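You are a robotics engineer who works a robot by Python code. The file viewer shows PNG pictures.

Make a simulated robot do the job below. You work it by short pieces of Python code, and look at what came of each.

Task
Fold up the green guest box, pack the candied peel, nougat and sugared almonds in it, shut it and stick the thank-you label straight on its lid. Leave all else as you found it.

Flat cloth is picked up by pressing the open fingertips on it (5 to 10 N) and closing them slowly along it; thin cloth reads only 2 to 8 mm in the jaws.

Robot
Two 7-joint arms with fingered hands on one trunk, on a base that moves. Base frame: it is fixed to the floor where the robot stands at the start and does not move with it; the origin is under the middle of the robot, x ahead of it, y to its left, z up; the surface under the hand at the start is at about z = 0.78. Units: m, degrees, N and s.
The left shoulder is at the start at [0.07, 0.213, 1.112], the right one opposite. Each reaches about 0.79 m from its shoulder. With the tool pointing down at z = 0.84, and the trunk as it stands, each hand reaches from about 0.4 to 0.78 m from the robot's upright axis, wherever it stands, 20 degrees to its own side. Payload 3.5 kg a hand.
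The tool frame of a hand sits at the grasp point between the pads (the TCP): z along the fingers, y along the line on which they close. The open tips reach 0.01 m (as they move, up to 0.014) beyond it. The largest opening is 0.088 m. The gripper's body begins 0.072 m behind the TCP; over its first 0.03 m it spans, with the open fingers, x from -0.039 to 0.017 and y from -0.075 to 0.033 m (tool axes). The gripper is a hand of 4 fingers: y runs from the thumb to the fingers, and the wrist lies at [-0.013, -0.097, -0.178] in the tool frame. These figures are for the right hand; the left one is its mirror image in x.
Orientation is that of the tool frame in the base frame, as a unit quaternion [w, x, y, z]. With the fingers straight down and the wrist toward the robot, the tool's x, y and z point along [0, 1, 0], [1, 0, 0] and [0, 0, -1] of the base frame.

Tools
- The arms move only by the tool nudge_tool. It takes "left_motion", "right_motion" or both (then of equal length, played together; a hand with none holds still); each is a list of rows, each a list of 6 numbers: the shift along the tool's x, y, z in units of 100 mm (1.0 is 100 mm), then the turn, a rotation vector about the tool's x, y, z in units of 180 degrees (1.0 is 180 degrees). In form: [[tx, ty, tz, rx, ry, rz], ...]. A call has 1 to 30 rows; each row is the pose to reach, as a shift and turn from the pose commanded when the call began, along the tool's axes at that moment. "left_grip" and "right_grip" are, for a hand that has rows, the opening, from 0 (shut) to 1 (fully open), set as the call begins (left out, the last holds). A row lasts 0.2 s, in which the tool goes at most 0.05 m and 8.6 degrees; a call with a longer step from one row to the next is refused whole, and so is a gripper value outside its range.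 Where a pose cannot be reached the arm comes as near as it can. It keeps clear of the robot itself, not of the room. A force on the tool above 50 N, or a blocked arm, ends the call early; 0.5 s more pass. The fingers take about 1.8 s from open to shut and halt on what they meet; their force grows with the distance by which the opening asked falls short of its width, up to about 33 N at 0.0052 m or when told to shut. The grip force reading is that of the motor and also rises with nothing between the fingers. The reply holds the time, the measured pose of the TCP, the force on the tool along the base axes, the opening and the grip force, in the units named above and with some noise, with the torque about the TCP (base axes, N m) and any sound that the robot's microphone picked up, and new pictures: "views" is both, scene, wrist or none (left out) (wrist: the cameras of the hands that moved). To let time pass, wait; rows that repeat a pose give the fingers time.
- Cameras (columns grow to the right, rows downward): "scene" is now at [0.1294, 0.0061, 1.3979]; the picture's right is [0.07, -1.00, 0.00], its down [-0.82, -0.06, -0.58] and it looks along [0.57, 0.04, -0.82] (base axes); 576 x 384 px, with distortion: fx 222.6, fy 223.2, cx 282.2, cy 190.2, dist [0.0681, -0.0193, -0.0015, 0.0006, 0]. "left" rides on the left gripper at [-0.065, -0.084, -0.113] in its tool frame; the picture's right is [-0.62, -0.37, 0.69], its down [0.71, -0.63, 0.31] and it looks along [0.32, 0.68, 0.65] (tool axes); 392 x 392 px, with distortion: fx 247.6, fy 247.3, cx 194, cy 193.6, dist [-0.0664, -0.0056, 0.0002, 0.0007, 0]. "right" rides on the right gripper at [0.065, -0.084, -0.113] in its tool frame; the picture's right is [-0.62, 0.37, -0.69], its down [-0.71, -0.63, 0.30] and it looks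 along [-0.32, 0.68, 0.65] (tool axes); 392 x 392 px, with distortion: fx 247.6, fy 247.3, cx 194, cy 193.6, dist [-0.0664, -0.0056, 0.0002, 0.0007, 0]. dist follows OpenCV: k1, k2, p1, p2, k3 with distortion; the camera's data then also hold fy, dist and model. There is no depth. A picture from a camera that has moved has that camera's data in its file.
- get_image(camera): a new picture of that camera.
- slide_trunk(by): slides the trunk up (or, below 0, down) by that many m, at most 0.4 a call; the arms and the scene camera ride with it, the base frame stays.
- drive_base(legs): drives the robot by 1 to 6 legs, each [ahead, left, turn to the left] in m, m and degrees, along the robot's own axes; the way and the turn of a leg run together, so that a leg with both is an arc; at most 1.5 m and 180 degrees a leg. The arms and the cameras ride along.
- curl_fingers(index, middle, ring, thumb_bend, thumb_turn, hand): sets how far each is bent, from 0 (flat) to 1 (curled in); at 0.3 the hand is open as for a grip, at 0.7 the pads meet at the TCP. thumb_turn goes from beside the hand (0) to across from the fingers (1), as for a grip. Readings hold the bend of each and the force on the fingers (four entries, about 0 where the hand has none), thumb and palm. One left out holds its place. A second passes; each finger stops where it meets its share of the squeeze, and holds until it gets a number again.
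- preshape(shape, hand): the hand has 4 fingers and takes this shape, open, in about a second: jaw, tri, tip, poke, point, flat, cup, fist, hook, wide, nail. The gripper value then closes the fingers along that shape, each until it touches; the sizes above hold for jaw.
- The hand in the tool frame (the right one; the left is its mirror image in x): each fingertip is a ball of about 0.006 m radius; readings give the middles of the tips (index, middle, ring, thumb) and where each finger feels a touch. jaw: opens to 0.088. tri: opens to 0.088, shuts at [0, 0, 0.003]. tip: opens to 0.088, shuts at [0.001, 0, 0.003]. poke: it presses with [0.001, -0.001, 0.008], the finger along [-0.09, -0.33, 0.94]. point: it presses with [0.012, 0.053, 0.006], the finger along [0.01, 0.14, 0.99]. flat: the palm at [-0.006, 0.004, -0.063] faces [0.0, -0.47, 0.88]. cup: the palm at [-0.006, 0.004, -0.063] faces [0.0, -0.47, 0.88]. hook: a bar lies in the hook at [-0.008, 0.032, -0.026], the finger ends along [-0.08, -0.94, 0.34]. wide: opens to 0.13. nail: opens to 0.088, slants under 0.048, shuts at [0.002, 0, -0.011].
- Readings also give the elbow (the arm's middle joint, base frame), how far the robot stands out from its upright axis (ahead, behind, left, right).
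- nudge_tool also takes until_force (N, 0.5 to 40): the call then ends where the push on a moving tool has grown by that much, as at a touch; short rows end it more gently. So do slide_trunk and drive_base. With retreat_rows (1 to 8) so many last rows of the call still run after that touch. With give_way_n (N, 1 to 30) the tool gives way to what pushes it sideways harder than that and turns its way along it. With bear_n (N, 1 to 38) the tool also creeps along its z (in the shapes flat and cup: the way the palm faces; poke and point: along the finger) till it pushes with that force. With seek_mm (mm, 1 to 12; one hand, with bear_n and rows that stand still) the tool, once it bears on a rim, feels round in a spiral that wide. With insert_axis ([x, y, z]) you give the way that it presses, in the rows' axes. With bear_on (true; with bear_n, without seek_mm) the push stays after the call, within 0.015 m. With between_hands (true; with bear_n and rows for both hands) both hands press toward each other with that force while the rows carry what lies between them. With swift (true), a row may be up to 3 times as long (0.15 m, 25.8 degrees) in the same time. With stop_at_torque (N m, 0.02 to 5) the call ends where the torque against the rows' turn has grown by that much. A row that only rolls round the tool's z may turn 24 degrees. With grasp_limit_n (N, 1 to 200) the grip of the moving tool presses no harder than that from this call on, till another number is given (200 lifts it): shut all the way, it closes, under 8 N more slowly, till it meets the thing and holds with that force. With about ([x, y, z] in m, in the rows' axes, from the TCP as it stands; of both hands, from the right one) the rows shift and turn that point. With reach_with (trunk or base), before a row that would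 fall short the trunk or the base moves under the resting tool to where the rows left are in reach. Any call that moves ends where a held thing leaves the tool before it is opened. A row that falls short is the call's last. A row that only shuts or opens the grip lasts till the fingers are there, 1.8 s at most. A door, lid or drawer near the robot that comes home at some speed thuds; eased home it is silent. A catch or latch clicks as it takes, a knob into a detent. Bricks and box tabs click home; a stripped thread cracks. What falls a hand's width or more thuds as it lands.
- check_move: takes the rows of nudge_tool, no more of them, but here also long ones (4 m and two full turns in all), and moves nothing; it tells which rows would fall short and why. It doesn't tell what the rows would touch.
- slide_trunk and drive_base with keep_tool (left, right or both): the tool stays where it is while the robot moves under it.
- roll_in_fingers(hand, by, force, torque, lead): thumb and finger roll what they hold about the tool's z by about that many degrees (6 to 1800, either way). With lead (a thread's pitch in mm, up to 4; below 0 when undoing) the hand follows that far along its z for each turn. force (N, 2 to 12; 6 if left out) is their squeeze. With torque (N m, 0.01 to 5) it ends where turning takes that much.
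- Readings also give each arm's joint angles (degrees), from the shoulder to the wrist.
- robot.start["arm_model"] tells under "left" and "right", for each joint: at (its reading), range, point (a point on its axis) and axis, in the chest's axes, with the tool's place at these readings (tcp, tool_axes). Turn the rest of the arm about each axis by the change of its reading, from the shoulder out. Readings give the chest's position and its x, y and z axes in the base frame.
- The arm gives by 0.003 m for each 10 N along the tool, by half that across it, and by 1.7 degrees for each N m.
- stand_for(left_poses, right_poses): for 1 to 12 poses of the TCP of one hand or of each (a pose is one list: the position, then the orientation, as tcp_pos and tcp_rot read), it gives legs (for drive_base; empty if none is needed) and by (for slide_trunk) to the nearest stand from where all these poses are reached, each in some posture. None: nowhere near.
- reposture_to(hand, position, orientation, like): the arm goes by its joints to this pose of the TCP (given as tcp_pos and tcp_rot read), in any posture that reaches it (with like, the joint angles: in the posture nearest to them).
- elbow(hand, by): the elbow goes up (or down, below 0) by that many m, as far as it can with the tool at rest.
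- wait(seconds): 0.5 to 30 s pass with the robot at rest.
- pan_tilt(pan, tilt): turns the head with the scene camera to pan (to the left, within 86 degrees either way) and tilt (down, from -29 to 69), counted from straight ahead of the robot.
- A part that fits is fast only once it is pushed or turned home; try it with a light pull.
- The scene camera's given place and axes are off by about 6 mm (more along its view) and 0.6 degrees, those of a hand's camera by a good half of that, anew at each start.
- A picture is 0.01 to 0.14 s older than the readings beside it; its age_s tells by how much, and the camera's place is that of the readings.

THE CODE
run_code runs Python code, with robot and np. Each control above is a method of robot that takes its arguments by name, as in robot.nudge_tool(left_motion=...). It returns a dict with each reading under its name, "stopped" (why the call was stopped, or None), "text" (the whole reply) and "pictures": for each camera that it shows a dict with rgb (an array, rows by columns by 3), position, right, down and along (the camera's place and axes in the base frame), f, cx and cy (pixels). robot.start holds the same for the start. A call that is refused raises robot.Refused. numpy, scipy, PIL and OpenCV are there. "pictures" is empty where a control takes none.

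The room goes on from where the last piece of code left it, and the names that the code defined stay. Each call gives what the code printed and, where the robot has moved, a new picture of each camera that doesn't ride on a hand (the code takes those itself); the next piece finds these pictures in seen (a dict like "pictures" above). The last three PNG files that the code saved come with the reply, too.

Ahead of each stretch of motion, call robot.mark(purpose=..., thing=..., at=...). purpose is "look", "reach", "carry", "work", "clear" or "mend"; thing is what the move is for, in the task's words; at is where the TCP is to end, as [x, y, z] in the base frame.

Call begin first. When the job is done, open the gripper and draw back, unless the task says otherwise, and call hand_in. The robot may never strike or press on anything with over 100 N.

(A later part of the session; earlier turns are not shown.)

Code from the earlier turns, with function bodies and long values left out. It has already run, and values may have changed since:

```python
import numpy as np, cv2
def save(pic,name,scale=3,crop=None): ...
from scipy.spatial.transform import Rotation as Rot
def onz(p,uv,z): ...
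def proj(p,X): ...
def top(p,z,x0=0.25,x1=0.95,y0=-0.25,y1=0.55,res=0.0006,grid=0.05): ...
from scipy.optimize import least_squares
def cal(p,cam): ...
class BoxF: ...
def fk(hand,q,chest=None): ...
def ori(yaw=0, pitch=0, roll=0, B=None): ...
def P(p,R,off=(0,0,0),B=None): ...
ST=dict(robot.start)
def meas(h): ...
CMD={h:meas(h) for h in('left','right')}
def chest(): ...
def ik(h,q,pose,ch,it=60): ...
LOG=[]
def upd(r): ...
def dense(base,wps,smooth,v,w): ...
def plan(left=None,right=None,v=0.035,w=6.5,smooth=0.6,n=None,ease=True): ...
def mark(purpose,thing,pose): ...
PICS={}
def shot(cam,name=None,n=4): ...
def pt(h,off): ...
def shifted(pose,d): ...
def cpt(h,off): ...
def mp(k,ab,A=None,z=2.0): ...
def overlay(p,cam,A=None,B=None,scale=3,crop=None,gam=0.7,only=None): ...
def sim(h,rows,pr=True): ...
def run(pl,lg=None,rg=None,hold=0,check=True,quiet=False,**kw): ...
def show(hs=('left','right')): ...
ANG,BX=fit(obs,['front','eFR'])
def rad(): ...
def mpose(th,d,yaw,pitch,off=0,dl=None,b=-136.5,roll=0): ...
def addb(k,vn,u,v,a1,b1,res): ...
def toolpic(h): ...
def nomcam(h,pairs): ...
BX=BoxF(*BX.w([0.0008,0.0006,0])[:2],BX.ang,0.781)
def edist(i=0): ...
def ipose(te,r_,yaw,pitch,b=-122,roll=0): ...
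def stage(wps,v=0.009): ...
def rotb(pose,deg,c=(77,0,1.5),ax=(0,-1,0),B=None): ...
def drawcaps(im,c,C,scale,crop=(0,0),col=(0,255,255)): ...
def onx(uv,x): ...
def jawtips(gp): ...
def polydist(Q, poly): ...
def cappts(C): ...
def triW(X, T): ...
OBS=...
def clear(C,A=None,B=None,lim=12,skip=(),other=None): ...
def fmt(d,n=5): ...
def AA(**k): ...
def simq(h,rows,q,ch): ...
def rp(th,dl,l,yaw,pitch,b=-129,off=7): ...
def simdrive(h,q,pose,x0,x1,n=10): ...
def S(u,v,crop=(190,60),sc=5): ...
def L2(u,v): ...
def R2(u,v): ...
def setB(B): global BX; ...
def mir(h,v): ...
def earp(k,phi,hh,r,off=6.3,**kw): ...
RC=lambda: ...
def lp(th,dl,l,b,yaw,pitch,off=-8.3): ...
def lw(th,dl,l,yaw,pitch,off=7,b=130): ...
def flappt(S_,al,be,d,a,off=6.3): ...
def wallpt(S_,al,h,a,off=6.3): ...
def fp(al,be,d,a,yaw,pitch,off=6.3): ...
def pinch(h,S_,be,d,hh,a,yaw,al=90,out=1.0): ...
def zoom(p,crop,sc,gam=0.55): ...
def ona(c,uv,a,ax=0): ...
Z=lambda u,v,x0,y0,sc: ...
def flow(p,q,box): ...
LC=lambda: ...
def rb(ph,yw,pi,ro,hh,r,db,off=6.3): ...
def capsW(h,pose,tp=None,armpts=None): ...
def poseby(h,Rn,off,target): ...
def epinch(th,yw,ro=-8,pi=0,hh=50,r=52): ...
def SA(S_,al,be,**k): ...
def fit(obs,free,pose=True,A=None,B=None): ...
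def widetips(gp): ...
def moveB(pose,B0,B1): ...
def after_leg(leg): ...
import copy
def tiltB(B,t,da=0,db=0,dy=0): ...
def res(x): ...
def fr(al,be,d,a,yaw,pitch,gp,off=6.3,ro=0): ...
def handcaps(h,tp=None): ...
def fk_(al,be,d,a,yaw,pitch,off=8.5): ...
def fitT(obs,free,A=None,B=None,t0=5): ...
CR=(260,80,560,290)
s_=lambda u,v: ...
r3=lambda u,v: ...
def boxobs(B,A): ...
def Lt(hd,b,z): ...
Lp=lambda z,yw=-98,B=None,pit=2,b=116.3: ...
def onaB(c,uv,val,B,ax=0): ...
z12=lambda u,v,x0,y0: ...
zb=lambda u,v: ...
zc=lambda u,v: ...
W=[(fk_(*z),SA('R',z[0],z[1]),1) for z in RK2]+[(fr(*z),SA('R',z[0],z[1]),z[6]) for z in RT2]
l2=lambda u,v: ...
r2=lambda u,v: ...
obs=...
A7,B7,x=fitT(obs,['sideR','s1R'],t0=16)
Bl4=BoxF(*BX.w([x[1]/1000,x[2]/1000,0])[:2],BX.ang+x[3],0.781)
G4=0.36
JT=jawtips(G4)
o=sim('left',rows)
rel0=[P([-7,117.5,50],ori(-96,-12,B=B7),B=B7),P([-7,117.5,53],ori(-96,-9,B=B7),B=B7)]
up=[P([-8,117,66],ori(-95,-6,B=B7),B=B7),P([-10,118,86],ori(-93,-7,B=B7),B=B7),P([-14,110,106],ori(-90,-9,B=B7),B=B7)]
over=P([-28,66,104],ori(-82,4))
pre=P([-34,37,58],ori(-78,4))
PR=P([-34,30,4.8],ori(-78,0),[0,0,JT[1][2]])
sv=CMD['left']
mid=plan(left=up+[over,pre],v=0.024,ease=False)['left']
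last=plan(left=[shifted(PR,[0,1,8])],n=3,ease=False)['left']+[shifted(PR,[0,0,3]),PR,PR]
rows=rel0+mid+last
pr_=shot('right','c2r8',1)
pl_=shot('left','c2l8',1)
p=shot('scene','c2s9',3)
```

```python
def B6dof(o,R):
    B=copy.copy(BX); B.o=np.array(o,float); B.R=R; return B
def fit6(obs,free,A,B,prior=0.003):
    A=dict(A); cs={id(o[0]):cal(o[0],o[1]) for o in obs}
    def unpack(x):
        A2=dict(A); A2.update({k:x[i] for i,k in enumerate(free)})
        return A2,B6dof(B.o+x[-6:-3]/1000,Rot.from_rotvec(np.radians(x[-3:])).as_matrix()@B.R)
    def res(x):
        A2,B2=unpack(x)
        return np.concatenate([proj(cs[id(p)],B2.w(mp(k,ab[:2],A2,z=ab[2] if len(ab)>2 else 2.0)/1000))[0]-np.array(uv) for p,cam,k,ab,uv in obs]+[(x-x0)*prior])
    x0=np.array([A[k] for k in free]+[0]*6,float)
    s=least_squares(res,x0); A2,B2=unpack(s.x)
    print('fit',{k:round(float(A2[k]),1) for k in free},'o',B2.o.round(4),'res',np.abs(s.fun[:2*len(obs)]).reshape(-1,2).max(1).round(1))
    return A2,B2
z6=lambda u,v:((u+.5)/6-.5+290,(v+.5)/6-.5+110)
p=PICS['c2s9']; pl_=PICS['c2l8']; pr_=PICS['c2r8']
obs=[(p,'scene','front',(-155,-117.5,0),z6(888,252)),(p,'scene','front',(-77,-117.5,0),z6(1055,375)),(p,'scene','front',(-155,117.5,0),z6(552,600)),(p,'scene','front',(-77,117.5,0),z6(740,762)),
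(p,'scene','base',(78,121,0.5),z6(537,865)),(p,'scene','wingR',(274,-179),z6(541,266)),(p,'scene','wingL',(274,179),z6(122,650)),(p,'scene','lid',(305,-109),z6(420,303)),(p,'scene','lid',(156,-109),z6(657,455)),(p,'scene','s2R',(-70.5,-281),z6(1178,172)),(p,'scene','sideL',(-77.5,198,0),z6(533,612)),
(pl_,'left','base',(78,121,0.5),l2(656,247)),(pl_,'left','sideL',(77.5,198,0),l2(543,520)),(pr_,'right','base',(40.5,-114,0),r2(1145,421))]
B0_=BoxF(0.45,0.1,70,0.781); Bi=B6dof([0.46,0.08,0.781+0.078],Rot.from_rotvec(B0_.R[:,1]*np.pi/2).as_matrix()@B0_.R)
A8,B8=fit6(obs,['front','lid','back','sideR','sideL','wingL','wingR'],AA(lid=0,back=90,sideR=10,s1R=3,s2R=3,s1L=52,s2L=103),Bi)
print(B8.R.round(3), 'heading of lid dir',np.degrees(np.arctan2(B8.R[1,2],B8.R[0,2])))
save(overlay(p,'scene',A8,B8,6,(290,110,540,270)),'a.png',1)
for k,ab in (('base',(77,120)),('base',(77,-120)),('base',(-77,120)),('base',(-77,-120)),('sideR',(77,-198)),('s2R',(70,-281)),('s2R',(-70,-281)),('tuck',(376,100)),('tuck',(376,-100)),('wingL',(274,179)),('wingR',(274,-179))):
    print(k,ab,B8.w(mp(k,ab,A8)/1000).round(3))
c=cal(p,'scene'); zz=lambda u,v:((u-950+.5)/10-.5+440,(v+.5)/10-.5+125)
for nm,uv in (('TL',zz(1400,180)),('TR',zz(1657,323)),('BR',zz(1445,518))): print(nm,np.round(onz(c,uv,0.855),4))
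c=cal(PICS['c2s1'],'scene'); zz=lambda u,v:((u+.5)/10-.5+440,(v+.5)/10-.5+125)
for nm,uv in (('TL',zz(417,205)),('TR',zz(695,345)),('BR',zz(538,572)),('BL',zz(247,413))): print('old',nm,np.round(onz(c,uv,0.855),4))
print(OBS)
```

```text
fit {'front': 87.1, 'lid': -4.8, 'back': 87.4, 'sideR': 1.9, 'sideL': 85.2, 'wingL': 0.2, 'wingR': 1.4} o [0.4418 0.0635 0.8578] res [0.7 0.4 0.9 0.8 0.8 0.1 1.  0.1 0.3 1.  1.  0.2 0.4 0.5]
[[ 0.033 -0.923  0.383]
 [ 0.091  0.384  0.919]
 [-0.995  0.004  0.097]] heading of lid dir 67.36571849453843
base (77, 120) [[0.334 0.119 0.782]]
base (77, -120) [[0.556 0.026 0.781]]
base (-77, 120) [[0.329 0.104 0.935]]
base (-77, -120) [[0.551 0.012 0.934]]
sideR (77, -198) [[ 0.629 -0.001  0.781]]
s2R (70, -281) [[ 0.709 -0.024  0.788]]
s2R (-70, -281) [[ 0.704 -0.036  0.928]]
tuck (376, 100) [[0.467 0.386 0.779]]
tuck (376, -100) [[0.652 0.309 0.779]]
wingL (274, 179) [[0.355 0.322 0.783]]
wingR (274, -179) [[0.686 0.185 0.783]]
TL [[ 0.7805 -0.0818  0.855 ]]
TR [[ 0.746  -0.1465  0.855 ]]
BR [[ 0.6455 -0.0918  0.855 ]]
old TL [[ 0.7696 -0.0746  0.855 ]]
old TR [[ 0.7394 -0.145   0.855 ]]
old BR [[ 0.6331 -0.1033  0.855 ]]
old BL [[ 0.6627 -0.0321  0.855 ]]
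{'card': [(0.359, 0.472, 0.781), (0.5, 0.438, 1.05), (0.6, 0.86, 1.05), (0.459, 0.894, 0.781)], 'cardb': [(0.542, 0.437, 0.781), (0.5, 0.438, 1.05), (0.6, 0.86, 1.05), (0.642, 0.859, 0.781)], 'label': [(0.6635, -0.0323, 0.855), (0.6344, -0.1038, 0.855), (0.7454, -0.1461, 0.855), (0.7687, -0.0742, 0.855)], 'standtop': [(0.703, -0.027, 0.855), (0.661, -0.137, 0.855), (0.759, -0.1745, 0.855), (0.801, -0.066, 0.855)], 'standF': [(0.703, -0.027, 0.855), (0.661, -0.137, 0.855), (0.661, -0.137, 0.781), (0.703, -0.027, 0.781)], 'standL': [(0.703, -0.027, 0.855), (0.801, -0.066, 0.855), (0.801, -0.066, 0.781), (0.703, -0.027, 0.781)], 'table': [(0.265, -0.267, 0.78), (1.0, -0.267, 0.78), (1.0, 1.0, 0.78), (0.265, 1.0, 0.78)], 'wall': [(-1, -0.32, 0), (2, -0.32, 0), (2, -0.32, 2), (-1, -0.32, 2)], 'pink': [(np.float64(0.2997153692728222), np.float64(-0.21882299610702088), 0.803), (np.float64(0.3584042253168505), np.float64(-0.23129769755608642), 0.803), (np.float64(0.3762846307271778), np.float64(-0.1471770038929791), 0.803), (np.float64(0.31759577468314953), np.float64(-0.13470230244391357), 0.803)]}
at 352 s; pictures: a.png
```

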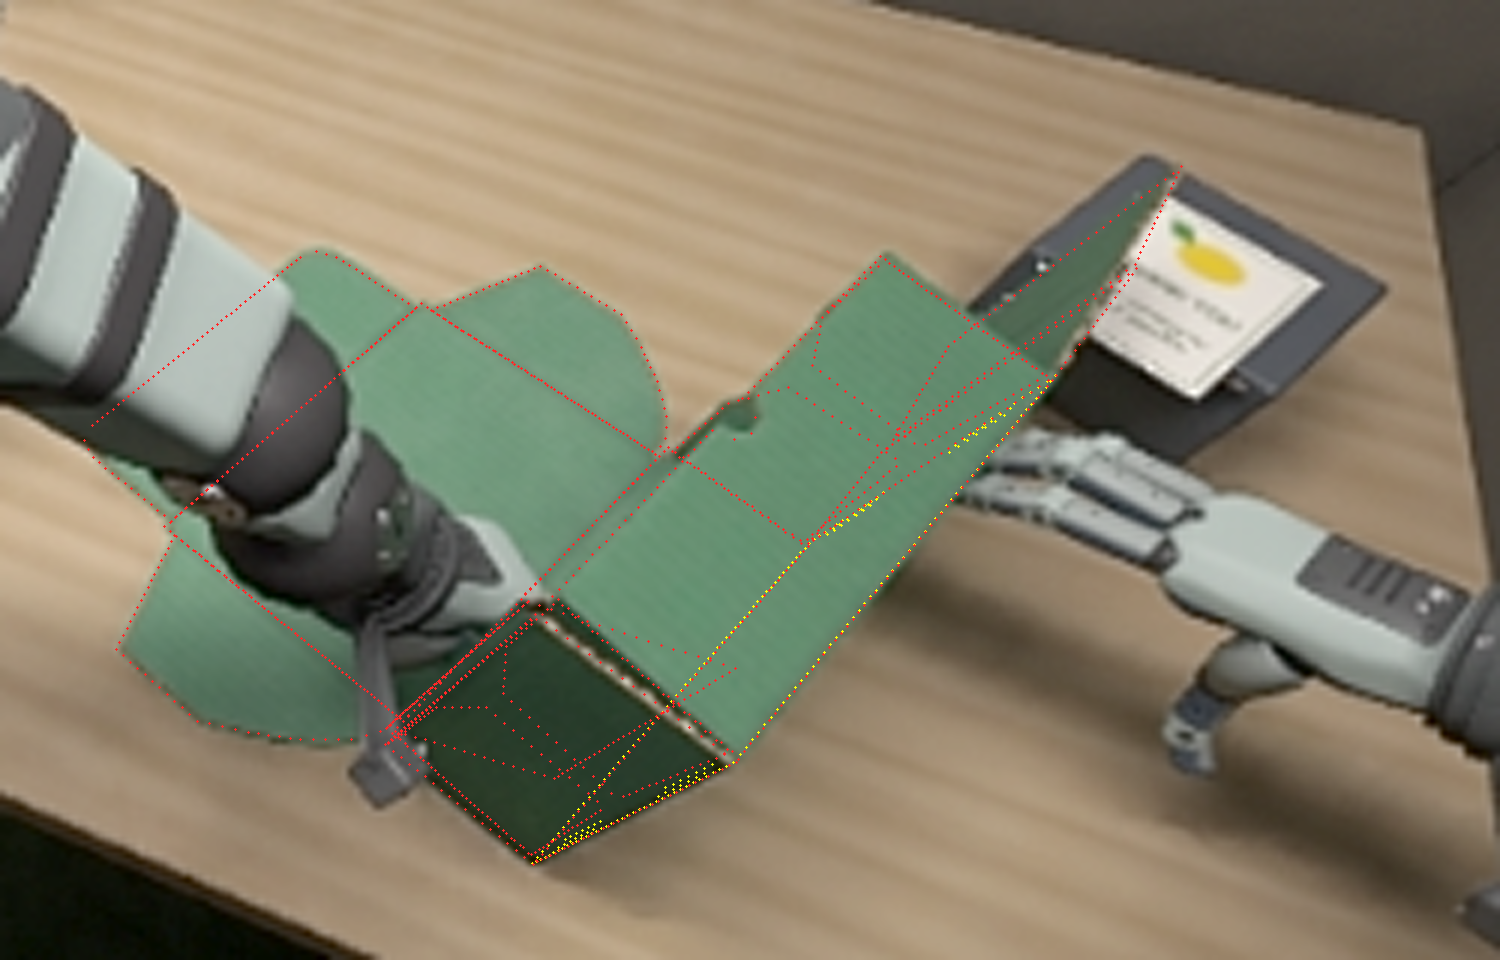

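```python
for i in range(84,112):
    l=LOG[i]
    print(i,l['time_s'],'L',l['left_shape'],l['left_grip_width'],l['left_finger forces'],np.round(l['left_ft_force'],1),np.round(l['left_tcp_pos'],3),'| R',l['right_shape'],l['right_finger forces'],np.round(l['right_tcp_pos'],3))
ks=['s50','s51','s52','s53','s54','s55','s56','s57','s58']
ims=[cv2.putText(zoom(PICS[k],(130,70,430,300),2.2,0.7).copy(),k,(10,30),0,1,(255,255,0),2) for k in ks]
save(np.vstack([np.hstack(ims[i:i+3]) for i in (0,3,6)]),'a.png',1)
```

```text
84 228.9 L nail 0.0771 [0.1, 0.0, 0.1, 0.1, 0.0, 0.0] [ 0.1 -0.7  0.4] [0.48  0.248 0.89 ] | R jaw [0.0, 3.4, 0.0, 0.0, 12.1, 0.0] [0.404 0.062 0.789]
85 231.5 L nail 0.0772 [0.0, 0.1, 0.0, 0.0, 0.1, 0.0] [0.5 0.8 0.3] [0.351 0.226 0.924] | R jaw [0.0, 4.5, 0.1, 0.0, 11.4, 0.0] [0.404 0.062 0.79 ]
86 235.8 L nail 0.0772 [0.0, 0.1, 0.1, 0.0, 0.0, 0.0] [-0.7  0.4  1. ] [0.499 0.281 0.932] | R jaw [0.1, 0.1, 0.0, 0.0, 0.1, 0.1] [ 0.493 -0.15   0.793]
87 237.9 L nail 0.0772 [0.0, 0.1, 0.0, 0.0, 0.0, 0.0] [-0.6  0.1 -0.4] [0.498 0.282 0.932] | R jaw [0.0, 10.1, 0.0, 0.0, 15.0, 0.0] [ 0.496 -0.147  0.79 ]
88 242.7 L nail 0.0755 [0.8, 0.1, 0.0, 0.1, 0.0, 0.1] [0.5 1.9 1.5] [0.268 0.204 0.934] | R jaw [0.0, 7.2, 0.1, 0.0, 17.8, 0.1] [ 0.494 -0.15   0.79 ]
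89 247.1 L nail 0.0828 [0.1, 0.0, 0.1, 0.0, 0.0, 0.1] [ 0.4 -0.2 -0.9] [0.358 0.338 0.813] | R jaw [0.1, 5.4, 0.1, 0.0, 18.0, 0.0] [ 0.495 -0.148  0.792]
90 249.6 L nail 0.0828 [0.1, 0.0, 0.1, 0.1, 0.1, 0.0] [-0.2 -0.3  0. ] [0.358 0.34  0.812] | R jaw [0.0, 0.0, 0.1, 0.0, 1.9, 0.0] [0.408 0.029 0.792]
91 251.4 L nail 0.0828 [0.0, 0.0, 0.1, 0.1, 0.1, 0.0] [ 0.  -0.2 -0.1] [0.358 0.34  0.812] | R jaw [0.0, 2.4, 0.0, 0.1, 14.5, 0.0] [0.41  0.029 0.79 ]
92 255.6 L nail 0.0828 [0.0, 0.1, 0.0, 0.0, 0.0, 0.0] [0.5 0.4 0. ] [0.367 0.313 0.808] | R jaw [0.0, 1.4, 0.0, 0.0, 13.9, 0.0] [0.409 0.031 0.791]
93 259.3 L nail 0.0828 [1.2, 0.0, 0.1, 0.0, 0.0, 0.0] [-0.9  0.6 -0.5] [0.328 0.272 0.815] | R jaw [0.0, 0.1, 0.0, 0.1, 15.7, 0.1] [0.409 0.031 0.791]
94 264.6 L nail 0.0828 [1.2, 0.0, 0.0, 0.0, 0.1, 0.0] [-0.6  0.8 -0.7] [0.352 0.208 0.816] | R jaw [0.0, 2.9, 0.1, 0.1, 13.5, 0.1] [0.409 0.031 0.791]
95 267.2 L nail 0.0827 [0.1, 0.0, 0.1, 0.1, 0.0, 0.0] [0.2 0.1 0.2] [0.23  0.344 0.811] | R jaw [0.1, 1.6, 0.1, 0.0, 14.3, 0.1] [0.409 0.031 0.791]
96 268.2 L jaw 0.0787 [0.0, 0.1, 0.1, 0.0, 0.0, 0.0] [-0.2  0.2 -0.2] [0.231 0.343 0.811] | R jaw [0.0, 1.7, 0.0, 0.0, 14.1, 0.0] [0.409 0.03  0.791]
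97 272.7 L jaw 0.0666 [0.0, 1.5, 0.0, 0.0, 0.1, 0.0] [-0.5  1.8 -0.5] [0.207 0.327 0.74 ] | R jaw [0.0, 1.3, 0.1, 0.0, 13.9, 0.1] [0.409 0.031 0.791]
98 275.5 L jaw 0.0664 [0.0, 0.7, 0.0, 0.0, 0.0, 0.0] [-0.9 -0.4 -0.8] [0.271 0.249 0.897] | R jaw [0.0, 1.2, 0.0, 0.1, 14.4, 0.0] [0.409 0.03  0.791]
99 279.0 L jaw 0.0679 [0.0, 2.5, 0.0, 0.0, 0.8, 0.0] [-1.3  1.4  3.7] [0.349 0.156 0.859] | R jaw [0.0, 1.6, 0.0, 0.0, 14.0, 0.1] [0.409 0.03  0.791]
100 282.9 L jaw 0.0657 [2.6, 0.8, 0.0, 0.1, 0.7, 0.1] [-0.4  0.8  3.7] [0.349 0.158 0.846] | R jaw [0.0, 3.0, 0.0, 0.1, 13.7, 0.1] [0.409 0.03  0.791]
101 284.1 L jaw 0.0542 [3.7, 5.0, 1.3, 0.0, 0.0, 0.0] [ 1.6 -4.1  9.1] [0.347 0.162 0.842] | R jaw [0.0, 1.5, 0.0, 0.0, 14.5, 0.0] [0.409 0.029 0.791]
102 285.4 L jaw 0.0565 [5.6, 8.2, 2.2, 0.0, 0.0, 0.0] [ 2.6 -5.3 14.4] [0.345 0.166 0.843] | R jaw [0.1, 0.6, 0.1, 0.0, 15.8, 0.0] [0.409 0.029 0.791]
103 294.6 L jaw 0.0463 [2.0, 2.8, 0.0, 0.1, 3.0, 0.0] [0.  0.3 4. ] [0.347 0.166 0.843] | R jaw [0.0, 0.0, 0.0, 0.0, 0.0, 0.0] [ 0.506 -0.118  0.856]
104 296.3 L jaw 0.0453 [2.9, 3.5, 0.0, 0.0, 4.5, 0.0] [0.1 0.8 7.4] [0.346 0.165 0.842] | R jaw [1.1, 0.1, 0.1, 0.0, 0.0, 0.1] [ 0.531 -0.074  0.82 ]
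105 299.5 L jaw 0.045 [2.9, 3.3, 0.1, 0.1, 4.4, 0.0] [-0.4  0.5  6.4] [0.346 0.165 0.841] | R jaw [0.0, 1.1, 0.0, 0.0, 0.0, 0.0] [ 0.458 -0.036  0.835]
106 302.1 L jaw 0.0446 [3.3, 2.6, 0.7, 0.0, 3.9, 0.0] [ 0.1 -0.6  4. ] [0.346 0.166 0.841] | R jaw [0.1, 0.0, 0.0, 0.1, 0.1, 0.0] [ 0.414 -0.024  0.885]
107 303.0 L jaw 0.0446 [3.3, 2.5, 0.6, 0.0, 4.0, 0.0] [-0.9 -0.8  6. ] [0.346 0.165 0.841] | R wide [0.0, 0.0, 0.0, 0.0, 0.0, 0.0] [ 0.414 -0.025  0.884]
108 305.8 L jaw 0.0488 [0.1, 1.0, 0.0, 0.0, 0.0, 0.0] [ 0.  -1.   0.3] [0.344 0.165 0.843] | R wide [0.0, 0.0, 0.0, 0.1, 15.3, 0.0] [ 0.411 -0.019  0.848]
109 306.8 L jaw 0.0487 [0.0, 1.1, 0.0, 0.0, 0.0, 0.0] [ 0.  -1.9  0.9] [0.345 0.165 0.843] | R wide [0.0, 0.0, 0.0, 0.0, 7.3, 0.1] [ 0.414 -0.018  0.847]
110 307.8 L jaw 0.0487 [0.0, 1.0, 0.0, 0.1, 0.0, 0.1] [-0.1 -0.5  0.9] [0.345 0.166 0.843] | R fingers [0.0, 0.2, 0.3, 0.1, 7.2, 0.0] [ 0.414 -0.018  0.848]
111 308.7 L jaw 0.0487 [0.3, 0.4, 0.1, 0.1, 0.1, 0.0] [0.6 0.1 0.8] [0.345 0.166 0.845] | R fingers [0.0, 0.0, 0.0, 0.1, 0.0, 0.0] [ 0.415 -0.016  0.864]
at 352 s; pictures: a.png
```

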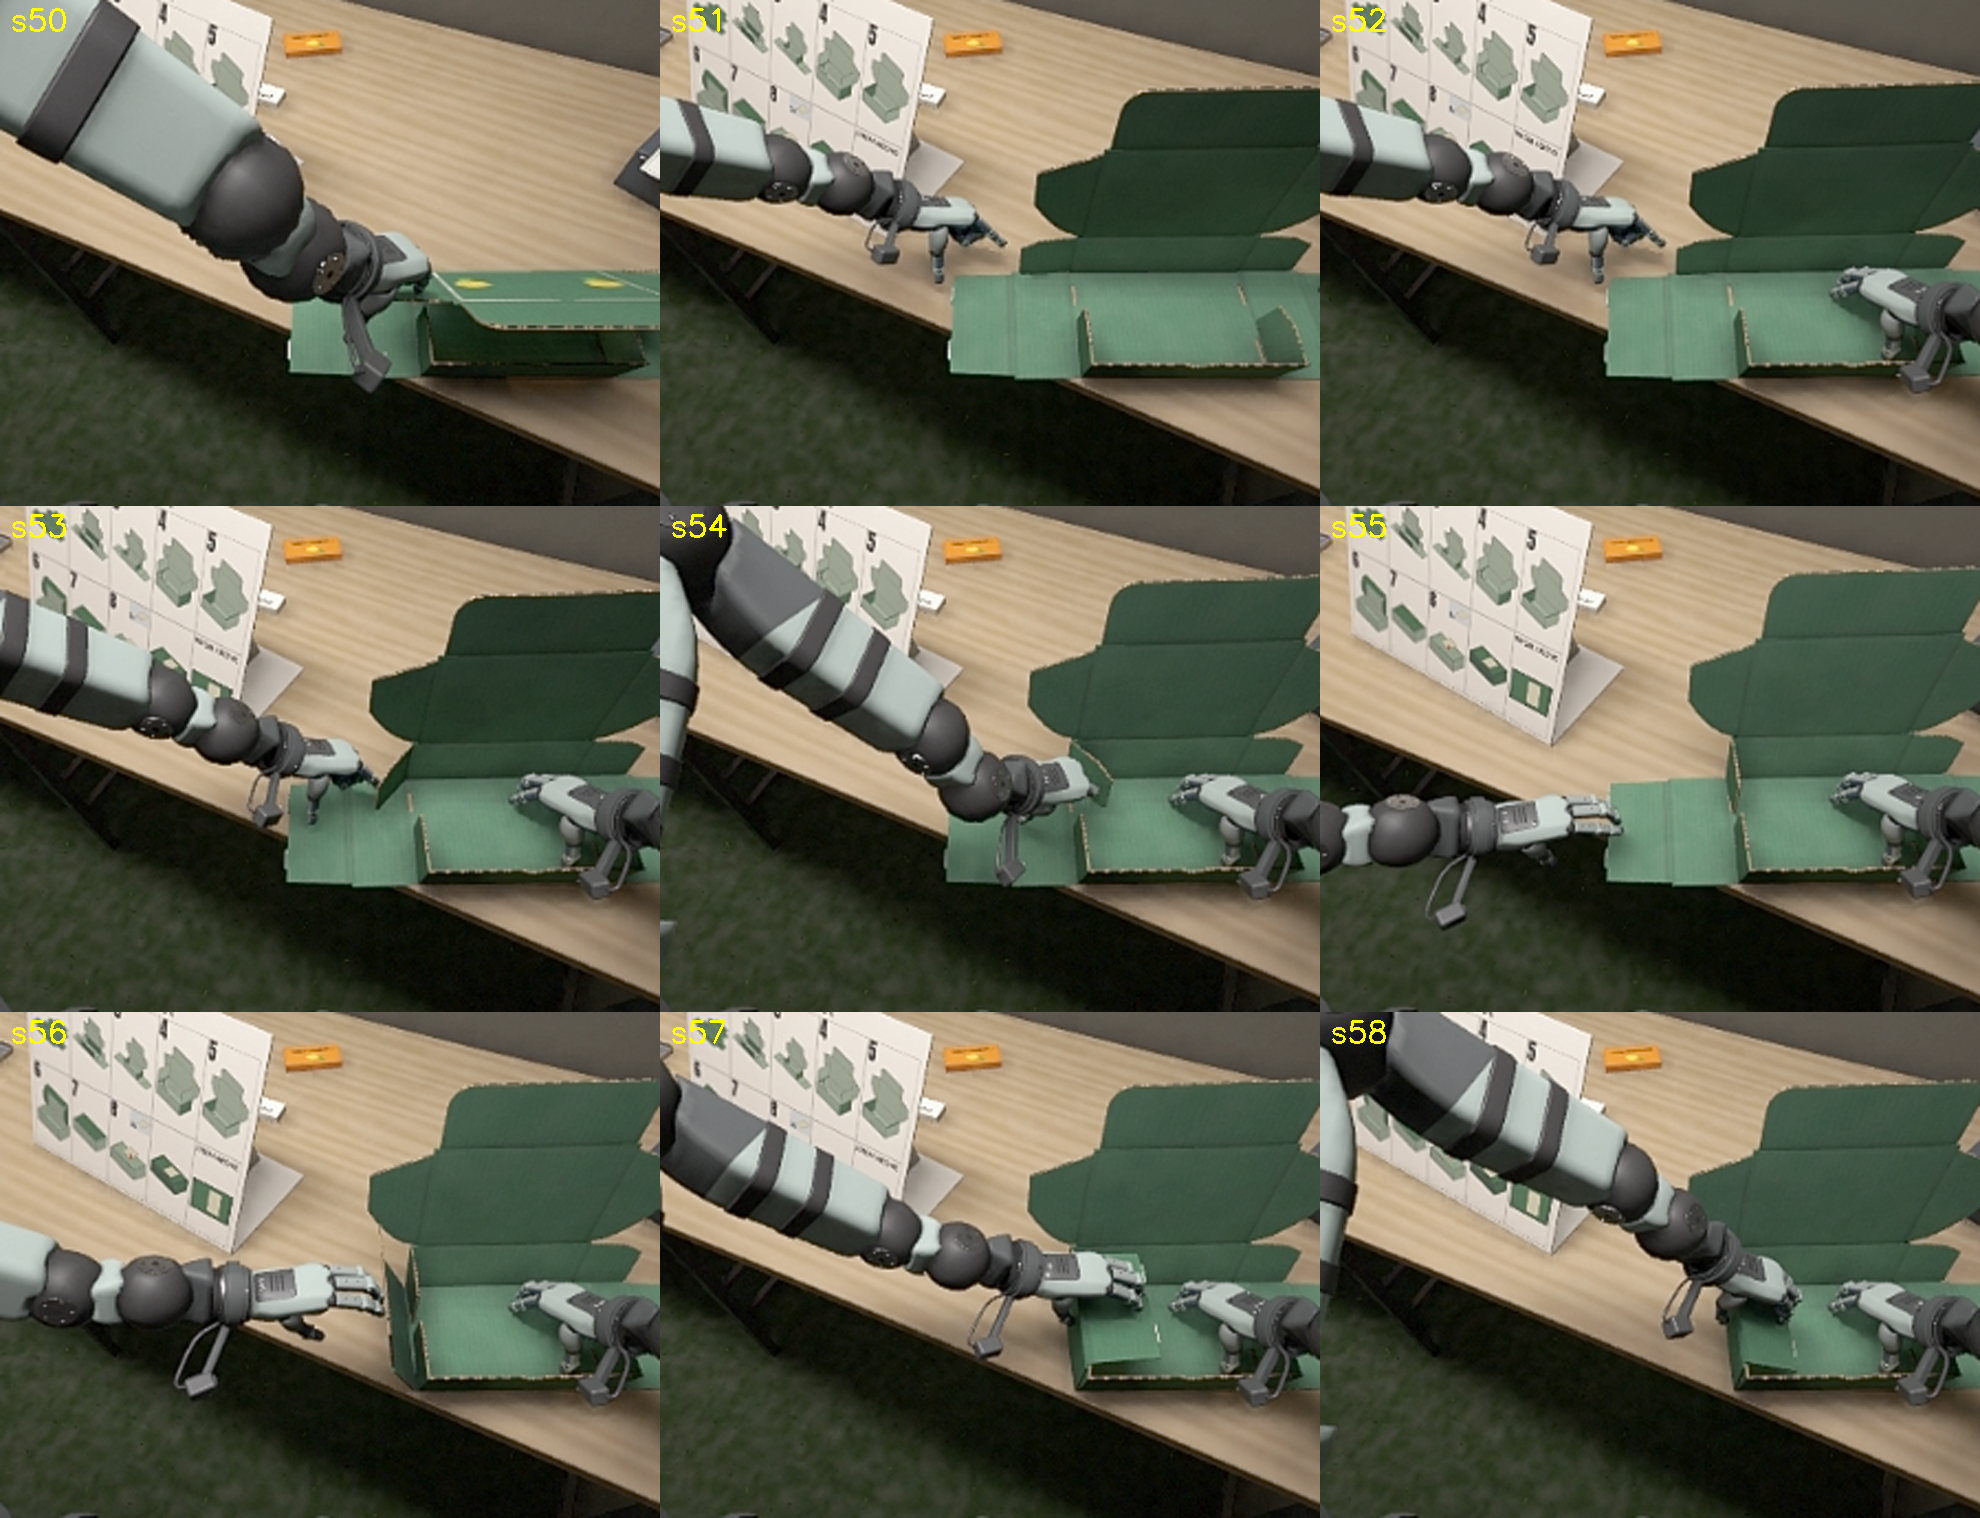

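```python
def rot2(P_,c,deg,d):
    a=np.radians(deg); R_=np.array([[np.cos(a),-np.sin(a)],[np.sin(a),np.cos(a)]]); return [tuple(list(R_@(np.array(x[:2])-c)+c+d)+[x[2]]) for x in P_]
old=np.array([[0.7696,-0.0746],[0.7394,-0.145],[0.6331,-0.1033]]); new=np.array([[0.7805,-0.0818],[0.746,-0.1465],[0.6455,-0.0918]])
s=least_squares(lambda x:(np.array(rot2([(*o,0) for o in old],old.mean(0),x[0],x[1:]))[:,:2]-new).ravel(),[0,0,0]); print(s.x,s.fun.round(4))
OBS0=copy.deepcopy(OBS)
for k in ('label','standtop','standF','standL'): OBS[k]=rot2(OBS0[k],old.mean(0),s.x[0],s.x[1:])
print({k:np.round(OBS[k],3).tolist() for k in ('label','standtop')})
for k in ('front','lid','back','sideR','sideL','wingL','wingR'): ANG[k]=float(A8[k])
ANG.update(s1L=52,s2L=103,s1R=3,s2R=3)
WF=BoxF(0,0,0,0.781)
def Pw(X,hd,pitch,off=(0,0,0),roll=0): R=ori(hd,pitch,roll,B=WF); return (np.array(X)-R@np.array(off,float)/1000,R)
G7=0.68; T7=widetips(G7)
def lypt(al,be,r,a,off):
    k='sideR' if r<=78 else 's2R'
    return B8.w(mp(k,(a,-(120+r)),SA('R',al,be),z=-off)[0]/1000)
LY=[(0,0,72,16,67,8,1),(14,2,73,6.3,69,8,1),(30,4,76,6.3,74,8,0),(48,7,98,6.3,80,9,0),(68,9,118,6.3,88,10,0),(88,12,125,6.3,95,10,0)]
WL=[(Pw(lypt(al,be,r,46,off),hd,pit,T7[f]),SA('R',al,be)) for al,be,r,off,hd,pit,f in LY]
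q=np.array(ST['right_joint angles']); ch=chest(); prev=CMD['right']; CLp=LC()
for po,A in WL:
    f,T=dense(prev,[po],0,0.02,4)
    for s_i in np.linspace(0,T,6)[1:]: q,e=ik('right',q,f(s_i),ch)
    pts=fk('right',q,ch)[2]; prev=po
    print(np.round(po[0],3),round(e,4),np.round(q),'miny',pts[3:6,1].min().round(3),fmt(clear(capsW('right',po,T7,pts),A,B8,lim=12,other=CLp),7))
print(fmt(clear(RC(),ANG,B8,lim=30),5)); print(fmt(clear(LC(),ANG,B8,lim=30),9))
```

```text
[-7.04550762e+00  9.96666667e-03  9.33333329e-04] [ 0.0027  0.0011 -0.0014 -0.0004 -0.0013 -0.0007]
{'label': [[0.683, -0.026, 0.855], [0.645, -0.093, 0.855], [0.75, -0.149, 0.855], [0.782, -0.08, 0.855]], 'standtop': [[0.723, -0.025, 0.855], [0.668, -0.129, 0.855], [0.76, -0.179, 0.855], [0.815, -0.076, 0.855]]}
[ 0.586 -0.064  0.805] 0.0 [ 84.  45.  33.  29. -33. -62. -73.] miny -0.19 table/th3:9 s2R/ring2:9 s1R/ring2:9 sideR/mid3:10 sideR/mid2:10 s1R/ring3:10 s2R/ring3:10
[ 0.599 -0.04   0.807] 0.0002 [ 82.  41.  38.  25. -29. -65. -75.] miny -0.165 sideR/idx2:-3 sideR/idx3:-2 sideR/mid3:0 sideR/mid2:0 sideR/idx1:1 s1R/mid3:2 s1R/mid2:2
[ 0.622 -0.024  0.809] 0.0104 [  79.   32.   51.   11.    2.  -75. -104.] miny -0.139 sideR/idx2:-1 s1R/idx2:0 sideR/idx3:0 s1R/idx3:0 sideR/idx1:3 s1R/idx1:5 s2R/idx2:5
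[0.643 0.01  0.812] 0.0261 [  79.   29.   51.   11.    2.  -75. -106.] miny -0.103 s2R/idx2:-1 s2R/idx3:0 s2R/idx1:2 s1R/idx1:4 s1R/idx2:5 s1R/idx3:7 sideR/idx1:9
[0.643 0.056 0.815] 0.0308 [  80.   25.   50.   11.    2.  -77. -108.] miny -0.061 s2R/idx2:-1 s2R/idx3:0 s2R/idx1:1 s2R/palm:10 s1R/palm:11 s2R/mid3:12 s2R/mid2:12
[0.615 0.088 0.817] 0.0179 [  80.   22.   49.   11.    2.  -82. -111.] miny -0.033 s2R/idx2:-1 s2R/idx1:-1 s2R/idx3:0 s2R/palm:3 s1R/palm:6 sideR/palm:10 s1R/idx1:10
base/mid3:0 base/idx3:1 base/mid2:2 base/ring3:3 base/idx2:3
back/idx3:-3 lid/mid3:-3 lid/th3:-2 lid/idx3:-2 wingL/th3:-0 lid/ring3:1 table/mid3:2 table/idx3:2 table/th3:3
at 352 s; pictures: none, as the robot has not moved
```

```python
G7=0.25; T7=widetips(G7); print(T7)
LY=[(0,0,66,18,60,28,0),(14,2,68,8,62,28,0),(30,4,72,8,66,28,0),(48,7,92,8,74,29,0),(68,9,112,9,84,30,0),(88,12,120,10,94,30,0)]
WL=[(Pw(lypt(al,be,r,40,off),hd,pit,T7[f]),SA('R',al,be)) for al,be,r,off,hd,pit,f in LY]
q=np.array(ST['right_joint angles']); ch=chest(); prev=CMD['right']; CLp=LC()
for po,A in WL:
    f,T=dense(prev,[po],0,0.02,4)
    for s_i in np.linspace(0,T,6)[1:]: q,e=ik('right',q,f(s_i),ch)
    pts=fk('right',q,ch)[2]; prev=po
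    print(np.round(po[0],3),round(e,4),np.round(q),'miny',pts[3:6,1].min().round(3),fmt(clear(capsW('right',po,T7,pts),A,B8,lim=12,other=CLp),9))
```

```text
[[  5.    22.25   3.  ]
 [ -9.3   22.95   3.6 ]
 [-22.7   22.95   0.7 ]
 [  0.   -22.25   3.  ]]
[ 0.602 -0.042  0.808] 0.0 [ 67.  46.  64.  24. -38. -62. -74.] miny -0.197 table/th3:7 sideR/idx2:8 sideR/idx1:9 sideR/idx3:10 s1R/mid2:10 sideR/mid2:10 s1R/mid1:11 s2R/mid2:11 sideR/mid1:11
[ 0.615 -0.018  0.81 ] 0.0002 [ 67.  42.  68.  19. -30. -66. -79.] miny -0.173 sideR/idx1:-2 sideR/idx2:-2 sideR/idx3:-0 s1R/mid2:3 s1R/mid1:4 s2R/mid2:4 sideR/mid2:4 sideR/mid1:4 s1R/mid3:4
[0.623 0.001 0.812] 0.0007 [  70.   35.   77.   11.   -0.  -74. -106.] miny -0.158 sideR/idx1:-2 sideR/idx2:-2 sideR/idx3:-0 s1R/idx2:1 s1R/idx1:2 s1R/idx3:2 s1R/mid2:6 s2R/mid2:6 s1R/mid1:6
[0.641 0.033 0.815] 0.021 [  72.   32.   75.   11.    2.  -75. -109.] miny -0.124 s2R/idx1:-2 s2R/idx2:-1 s1R/idx1:-1 s2R/idx3:0 s1R/idx2:1 s1R/idx3:4 sideR/idx1:4 sideR/idx2:7 s2R/mid2:10
[0.641 0.077 0.819] 0.0327 [  73.   28.   73.   11.    2.  -79. -111.] miny -0.084 s2R/idx1:-1 s2R/idx2:0 s2R/idx3:2 s2R/palm:8 s1R/palm:8 s1R/idx1:9 sideR/palm:12 label/ring_:20 label/wrist:20
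[0.614 0.111 0.821] 0.0298 [  74.   25.   69.   11.    2.  -85. -114.] miny -0.054 s2R/idx1:0 s2R/idx2:2 s2R/idx3:3 s2R/palm:4 s1R/palm:7 sideR/palm:11 label/wrist:26
at 352 s; pictures: none, as the robot has not moved
```

```python
print(fk('right',ST['right_joint angles'],chest())[2].round(3))
print(ST['robot x, y, heading'])
```

```text
[[ 0.031  0.112  1.115]
 [ 0.043  0.046  1.115]
 [ 0.097 -0.02   1.139]
 [ 0.236 -0.173  1.17 ]
 [ 0.377 -0.213  1.002]
 [ 0.439 -0.184  0.979]
 [ 0.46  -0.142  0.95 ]]
[-0.067, 0.2479, 10.4]
at 352 s; pictures: none, as the robot has not moved
```

```python
cp,cR=chest(); x0=(cp[0],cp[1],10.2,cp[2]-1.112)
LY=[(0,0,66,18,60,28,0),(14,2,68,8,62,28,0),(30,4,72,8,66,28,0),(48,7,88,8,73,29,0),(68,9,104,9,82,30,0),(88,12,112,11,92,30,0)]
WL=[(Pw(lypt(al,be,r,40,off),hd,pit,T7[f]),SA('R',al,be)) for al,be,r,off,hd,pit,f in LY]
for dx,dy,t in ((0,0,14),(0.03,0,10),(0.02,0,14),(0.03,-0.02,14)):
    x1=(cp[0]+dx,cp[1]+dy,10.2+t,x0[3])
    ql,e,ch=simdrive('left',ST['left_joint angles'],CMD['left'],x0,x1); ptsl=fk('left',ql,ch)[2]
    q,e2,ch=simdrive('right',ST['right_joint angles'],CMD['right'],x0,x1)
    print((dx,dy,t),'L',np.round(ql),round(e,4),fmt(clear(capsW('left',CMD['left'],None,ptsl),ANG,B8,lim=25,skip=('lid','back','wingL','table')),3),'R',np.round(q),fk('right',q,ch)[2][3:6,1].min().round(3))
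    prev=CMD['right']; out=[]
    for po,A in WL:
        f,T=dense(prev,[po],0,0.02,4)
        for s_i in np.linspace(0,T,6)[1:]: q,e=ik('right',q,f(s_i),ch)
        prev=po; out.append((round(q[3]),round(e,3),fk('right',q,ch)[2][3:6,1].min().round(2)))
    print('    ',[tuple(float(z) for z in o) for o in out])
```

```text
(0, 0, 14) L [ 97. -20.  58.  76.  25.   4. -59.] 0.0 s2L/thenar:8 s1L/thenar:9 s2L/th1:10 R [147.  67. -42.  85. -54. -36. -81.] -0.211
     [(42.0, 0.0, -0.21), (40.0, 0.0, -0.19), (34.0, 0.0, -0.17), (17.0, 0.0, -0.14), (11.0, 0.003, -0.1), (11.0, 0.002, -0.07)]
(0.03, 0, 10) L [104. -16.  52.  90.  20.  10. -49.] 0.0001 s2L/thenar:8 s1L/thenar:9 s2L/th1:10 R [146.  64. -39.  91. -52. -33. -85.] -0.212
     [(54.0, 0.0, -0.21), (52.0, 0.0, -0.19), (46.0, 0.0, -0.18), (32.0, 0.0, -0.15), (25.0, 0.0, -0.11), (27.0, 0.0, -0.08)]
(0.02, 0, 14) L [100. -19.  57.  83.  24.   7. -56.] 0.0003 s2L/thenar:8 s1L/thenar:9 s2L/th1:10 R [150.  66. -48.  89. -56. -34. -83.] -0.212
     [(53.0, 0.0, -0.21), (51.0, 0.0, -0.19), (46.0, 0.0, -0.18), (32.0, 0.0, -0.15), (25.0, 0.0, -0.11), (27.0, 0.0, -0.08)]
(0.03, -0.02, 14) L [103. -17.  53.  88.  19.   8. -53.] 0.0001 s2L/thenar:8 s1L/thenar:9 s2L/th1:10 R [150.  63. -49.  95. -55. -30. -86.] -0.215
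     [(63.0, 0.0, -0.21), (61.0, 0.0, -0.2), (56.0, 0.0, -0.18), (43.0, 0.0, -0.16), (35.0, 0.0, -0.12), (36.0, 0.0, -0.1)]
at 352 s; pictures: none, as the robot has not moved
```

```python
mark('mend','guest box right side wall',WL[0][0])
r=robot.drive_base(legs=[[0.048,-0.018,6]],keep_tool='both'); upd(r); show()
print(ST['robot x, y, heading'],ST['chest position'])
print('drift',[(np.round((meas(h)[0]-CMD[h][0])*1000,1)) for h in ('left','right')])
p=shot('scene','c2s10',1)
save(overlay(p,'scene',ANG,B8,5,(290,110,570,310)),'a.png',1)
```

```text
t 353.7 stopped: None
  !! ['stops so far: 1']
  left tcp [-35.4  29.5  11. ] err [-1.4 -0.5  0.9] F [-0.2 -0.8  4.1] mF None w 0.0321 ff [0.8, 0.0, 0.1, 0.0, 3.0, 0.0] q [109. -13.  49.  99.  18.  16. -44.] elb [0.28 0.45 1.19]
     tips [[-35.8, 7.0, 8.0], [-22.4, 10.9, 7.9], [-8.4, 12.0, 11.5], [-41.3, 51.8, 7.7]] touch [[-38.4, 5.7, 0.9], None, None, [-43.8, 53.5, 1.3]]
  right tcp [ -69.  -211.6   66.8] err [-1.5 -0.3  0.8] F [ 0.6 -0.1 -0.2] mF None w 0.1296 ff [0.0, 0.1, 0.2, 0.0, 0.0, 0.0] q [144.  61. -34.  96. -48. -32. -89.] elb [ 0.28 -0.17  1.21]
     tips [[-20.6, -174.4, 103.4], [-12.0, -185.2, 103.4], [-5.7, -198.7, 106.6], [-128.3, -249.2, 53.6]] touch None
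[-0.0129, 0.2385, 16.0] [-0.0108, 0.239, 1.1178]
drift [array([-0.9, -1.2,  0.9]), array([-1.1, -1. ,  0.8])]
at 354 s; pictures: scene, a.png
```

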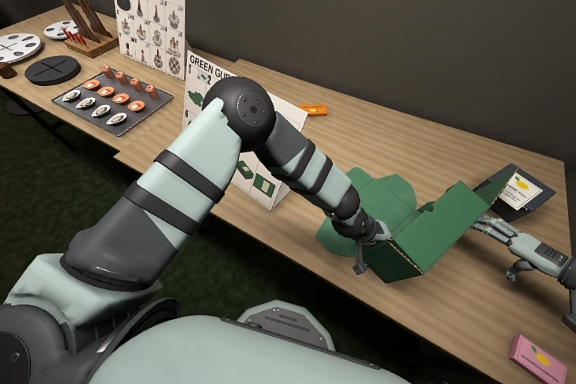

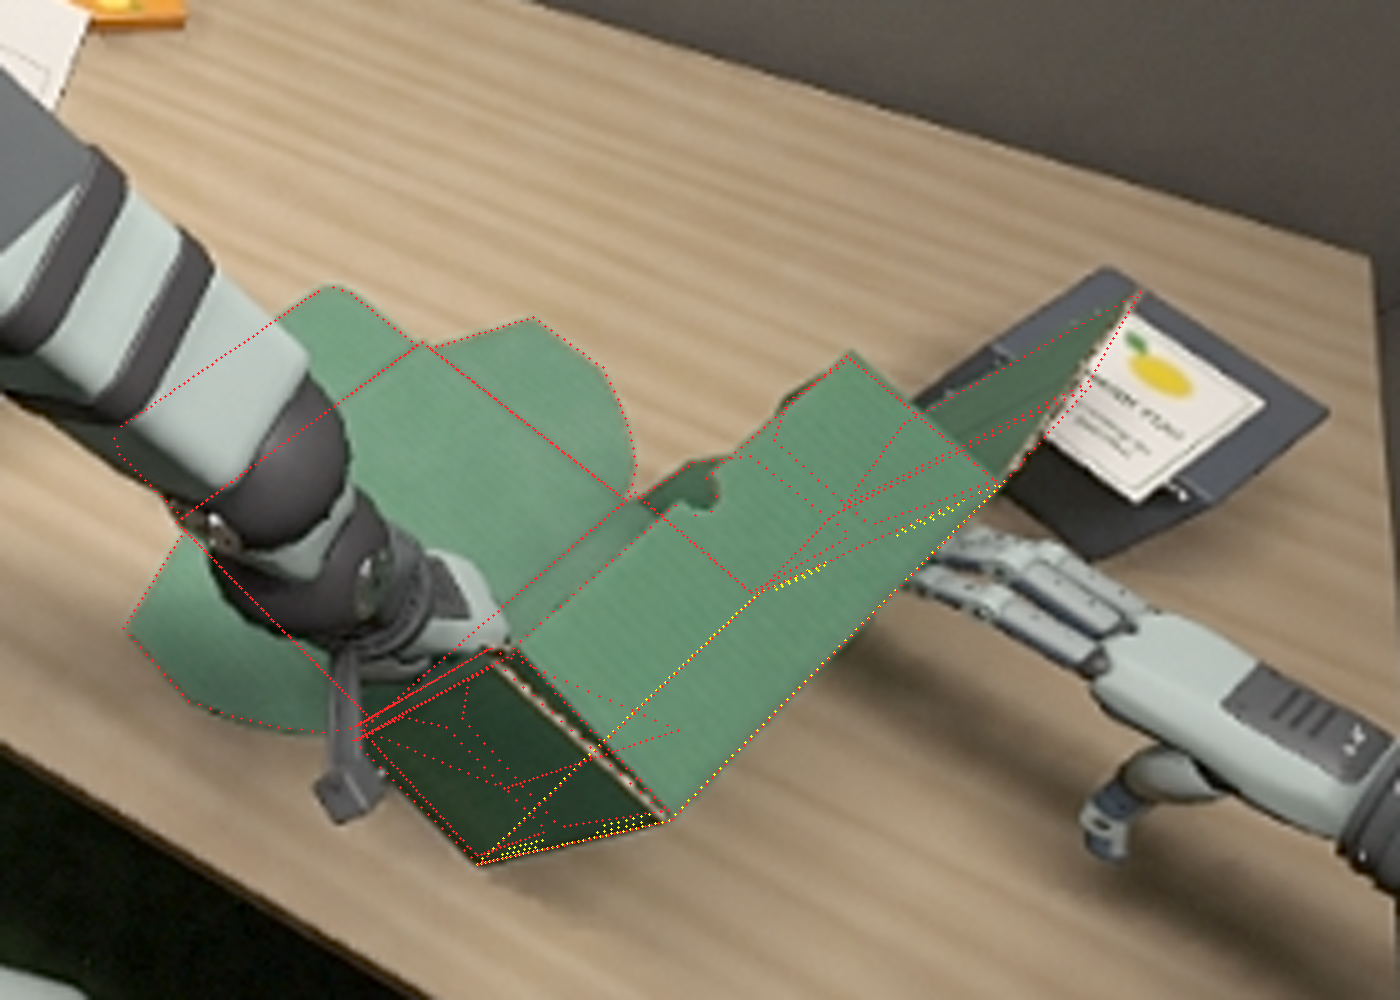

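```python
w0=Pw([0.545,-0.064,0.836],62,24)
pr1=plan(right=[w0,WL[0][0]],n=7)['right']
sv=CMD['right']; CMD['right']=WL[0][0]
pr2=plan(right=[x[0] for x in WL[1:4]],v=0.016,ease=False)['right']; CMD['right']=sv
pr=pr1+pr2; o=sim('right',pr)
for i,(po,oo) in enumerate(zip(pr1,o)):
    gp=max(0.25,1-(i+0.3)*0.2/1.8); print(i,fmt(clear(capsW('right',po,widetips(gp),oo[2]),ANG,B8,lim=10),4),oo[2][3:6,1].min().round(3))
c=CMD['left']; dn=lambda d:(c[0]-np.array([0,0,d/1000]),c[1])
pll=[dn(2),dn(4),dn(6)]+[dn(7)]*(len(pr)-3)
mark('work','guest box right side wall',pr[-1])
r=run({'left':pll,'right':pr},rg=G7)
p=shot('scene','c2s11',1); pr_=shot('right','c2r11',1)
save(overlay(p,'scene',WL[3][1],B8,5,(290,110,570,310)),'a.png',1)
save(overlay(pr_,'right',WL[3][1],B8,3),'b.png',1)
```

```text
right sim: maxerr 0.0003 minmargin 29 elbow y range -0.189 -0.11 end q [ 73.  53.  52.  39. -46. -59. -73.]
0 base/idx3:4 base/mid3:4 sideR/ring3:6 sideR/mid3:6 -0.217
1  -0.225
2  -0.23
3  -0.229
4  -0.225
5 table/th3:7 sideR/idx2:10 -0.22
6 table/th3:6 sideR/idx2:8 sideR/idx1:9 sideR/idx3:10 -0.218
t 356.8 stopped: None
  !! ['stops so far: 1']
  left tcp [-32.2  28.6  12.7] err [ 1.8 -1.4  9.6] F [ 1.5  2.9 17.4] mF None w 0.0317 ff [12.1, 0.0, 0.0, 0.0, 5.0, 0.1] q [108. -13.  49.  99.  18.  17. -44.] elb [0.28 0.45 1.19]
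     tips [[-31.4, 7.8, 9.6], [-19.0, 10.1, 9.8], [-5.1, 11.3, 13.4], [-37.3, 51.7, 11.2]] touch [[-35.1, 5.0, 3.1], None, None, [-41.0, 53.1, 2.7]]
  right tcp [  86.8 -227.8   34.8] err [-0.9 -0.3  0.8] F [-0.1 -2.3 -1.3] mF None w 0.0333 ff [1.7, 0.4, 0.1, 0.0, 0.0, 0.0] q [ 74.  54.  51.  40. -46. -59. -73.] elb [ 0.35 -0.11  1.05]
     tips [[98.5, -210.5, 42.5], [110.1, -219.2, 43.4], [117.6, -231.6, 46.0], [72.3, -240.0, 21.9]] touch [[101.6, -202.8, 56.3], [116.9, -209.9, 57.4], None, None]
at 357 s; pictures: scene, a.png, b.png
```

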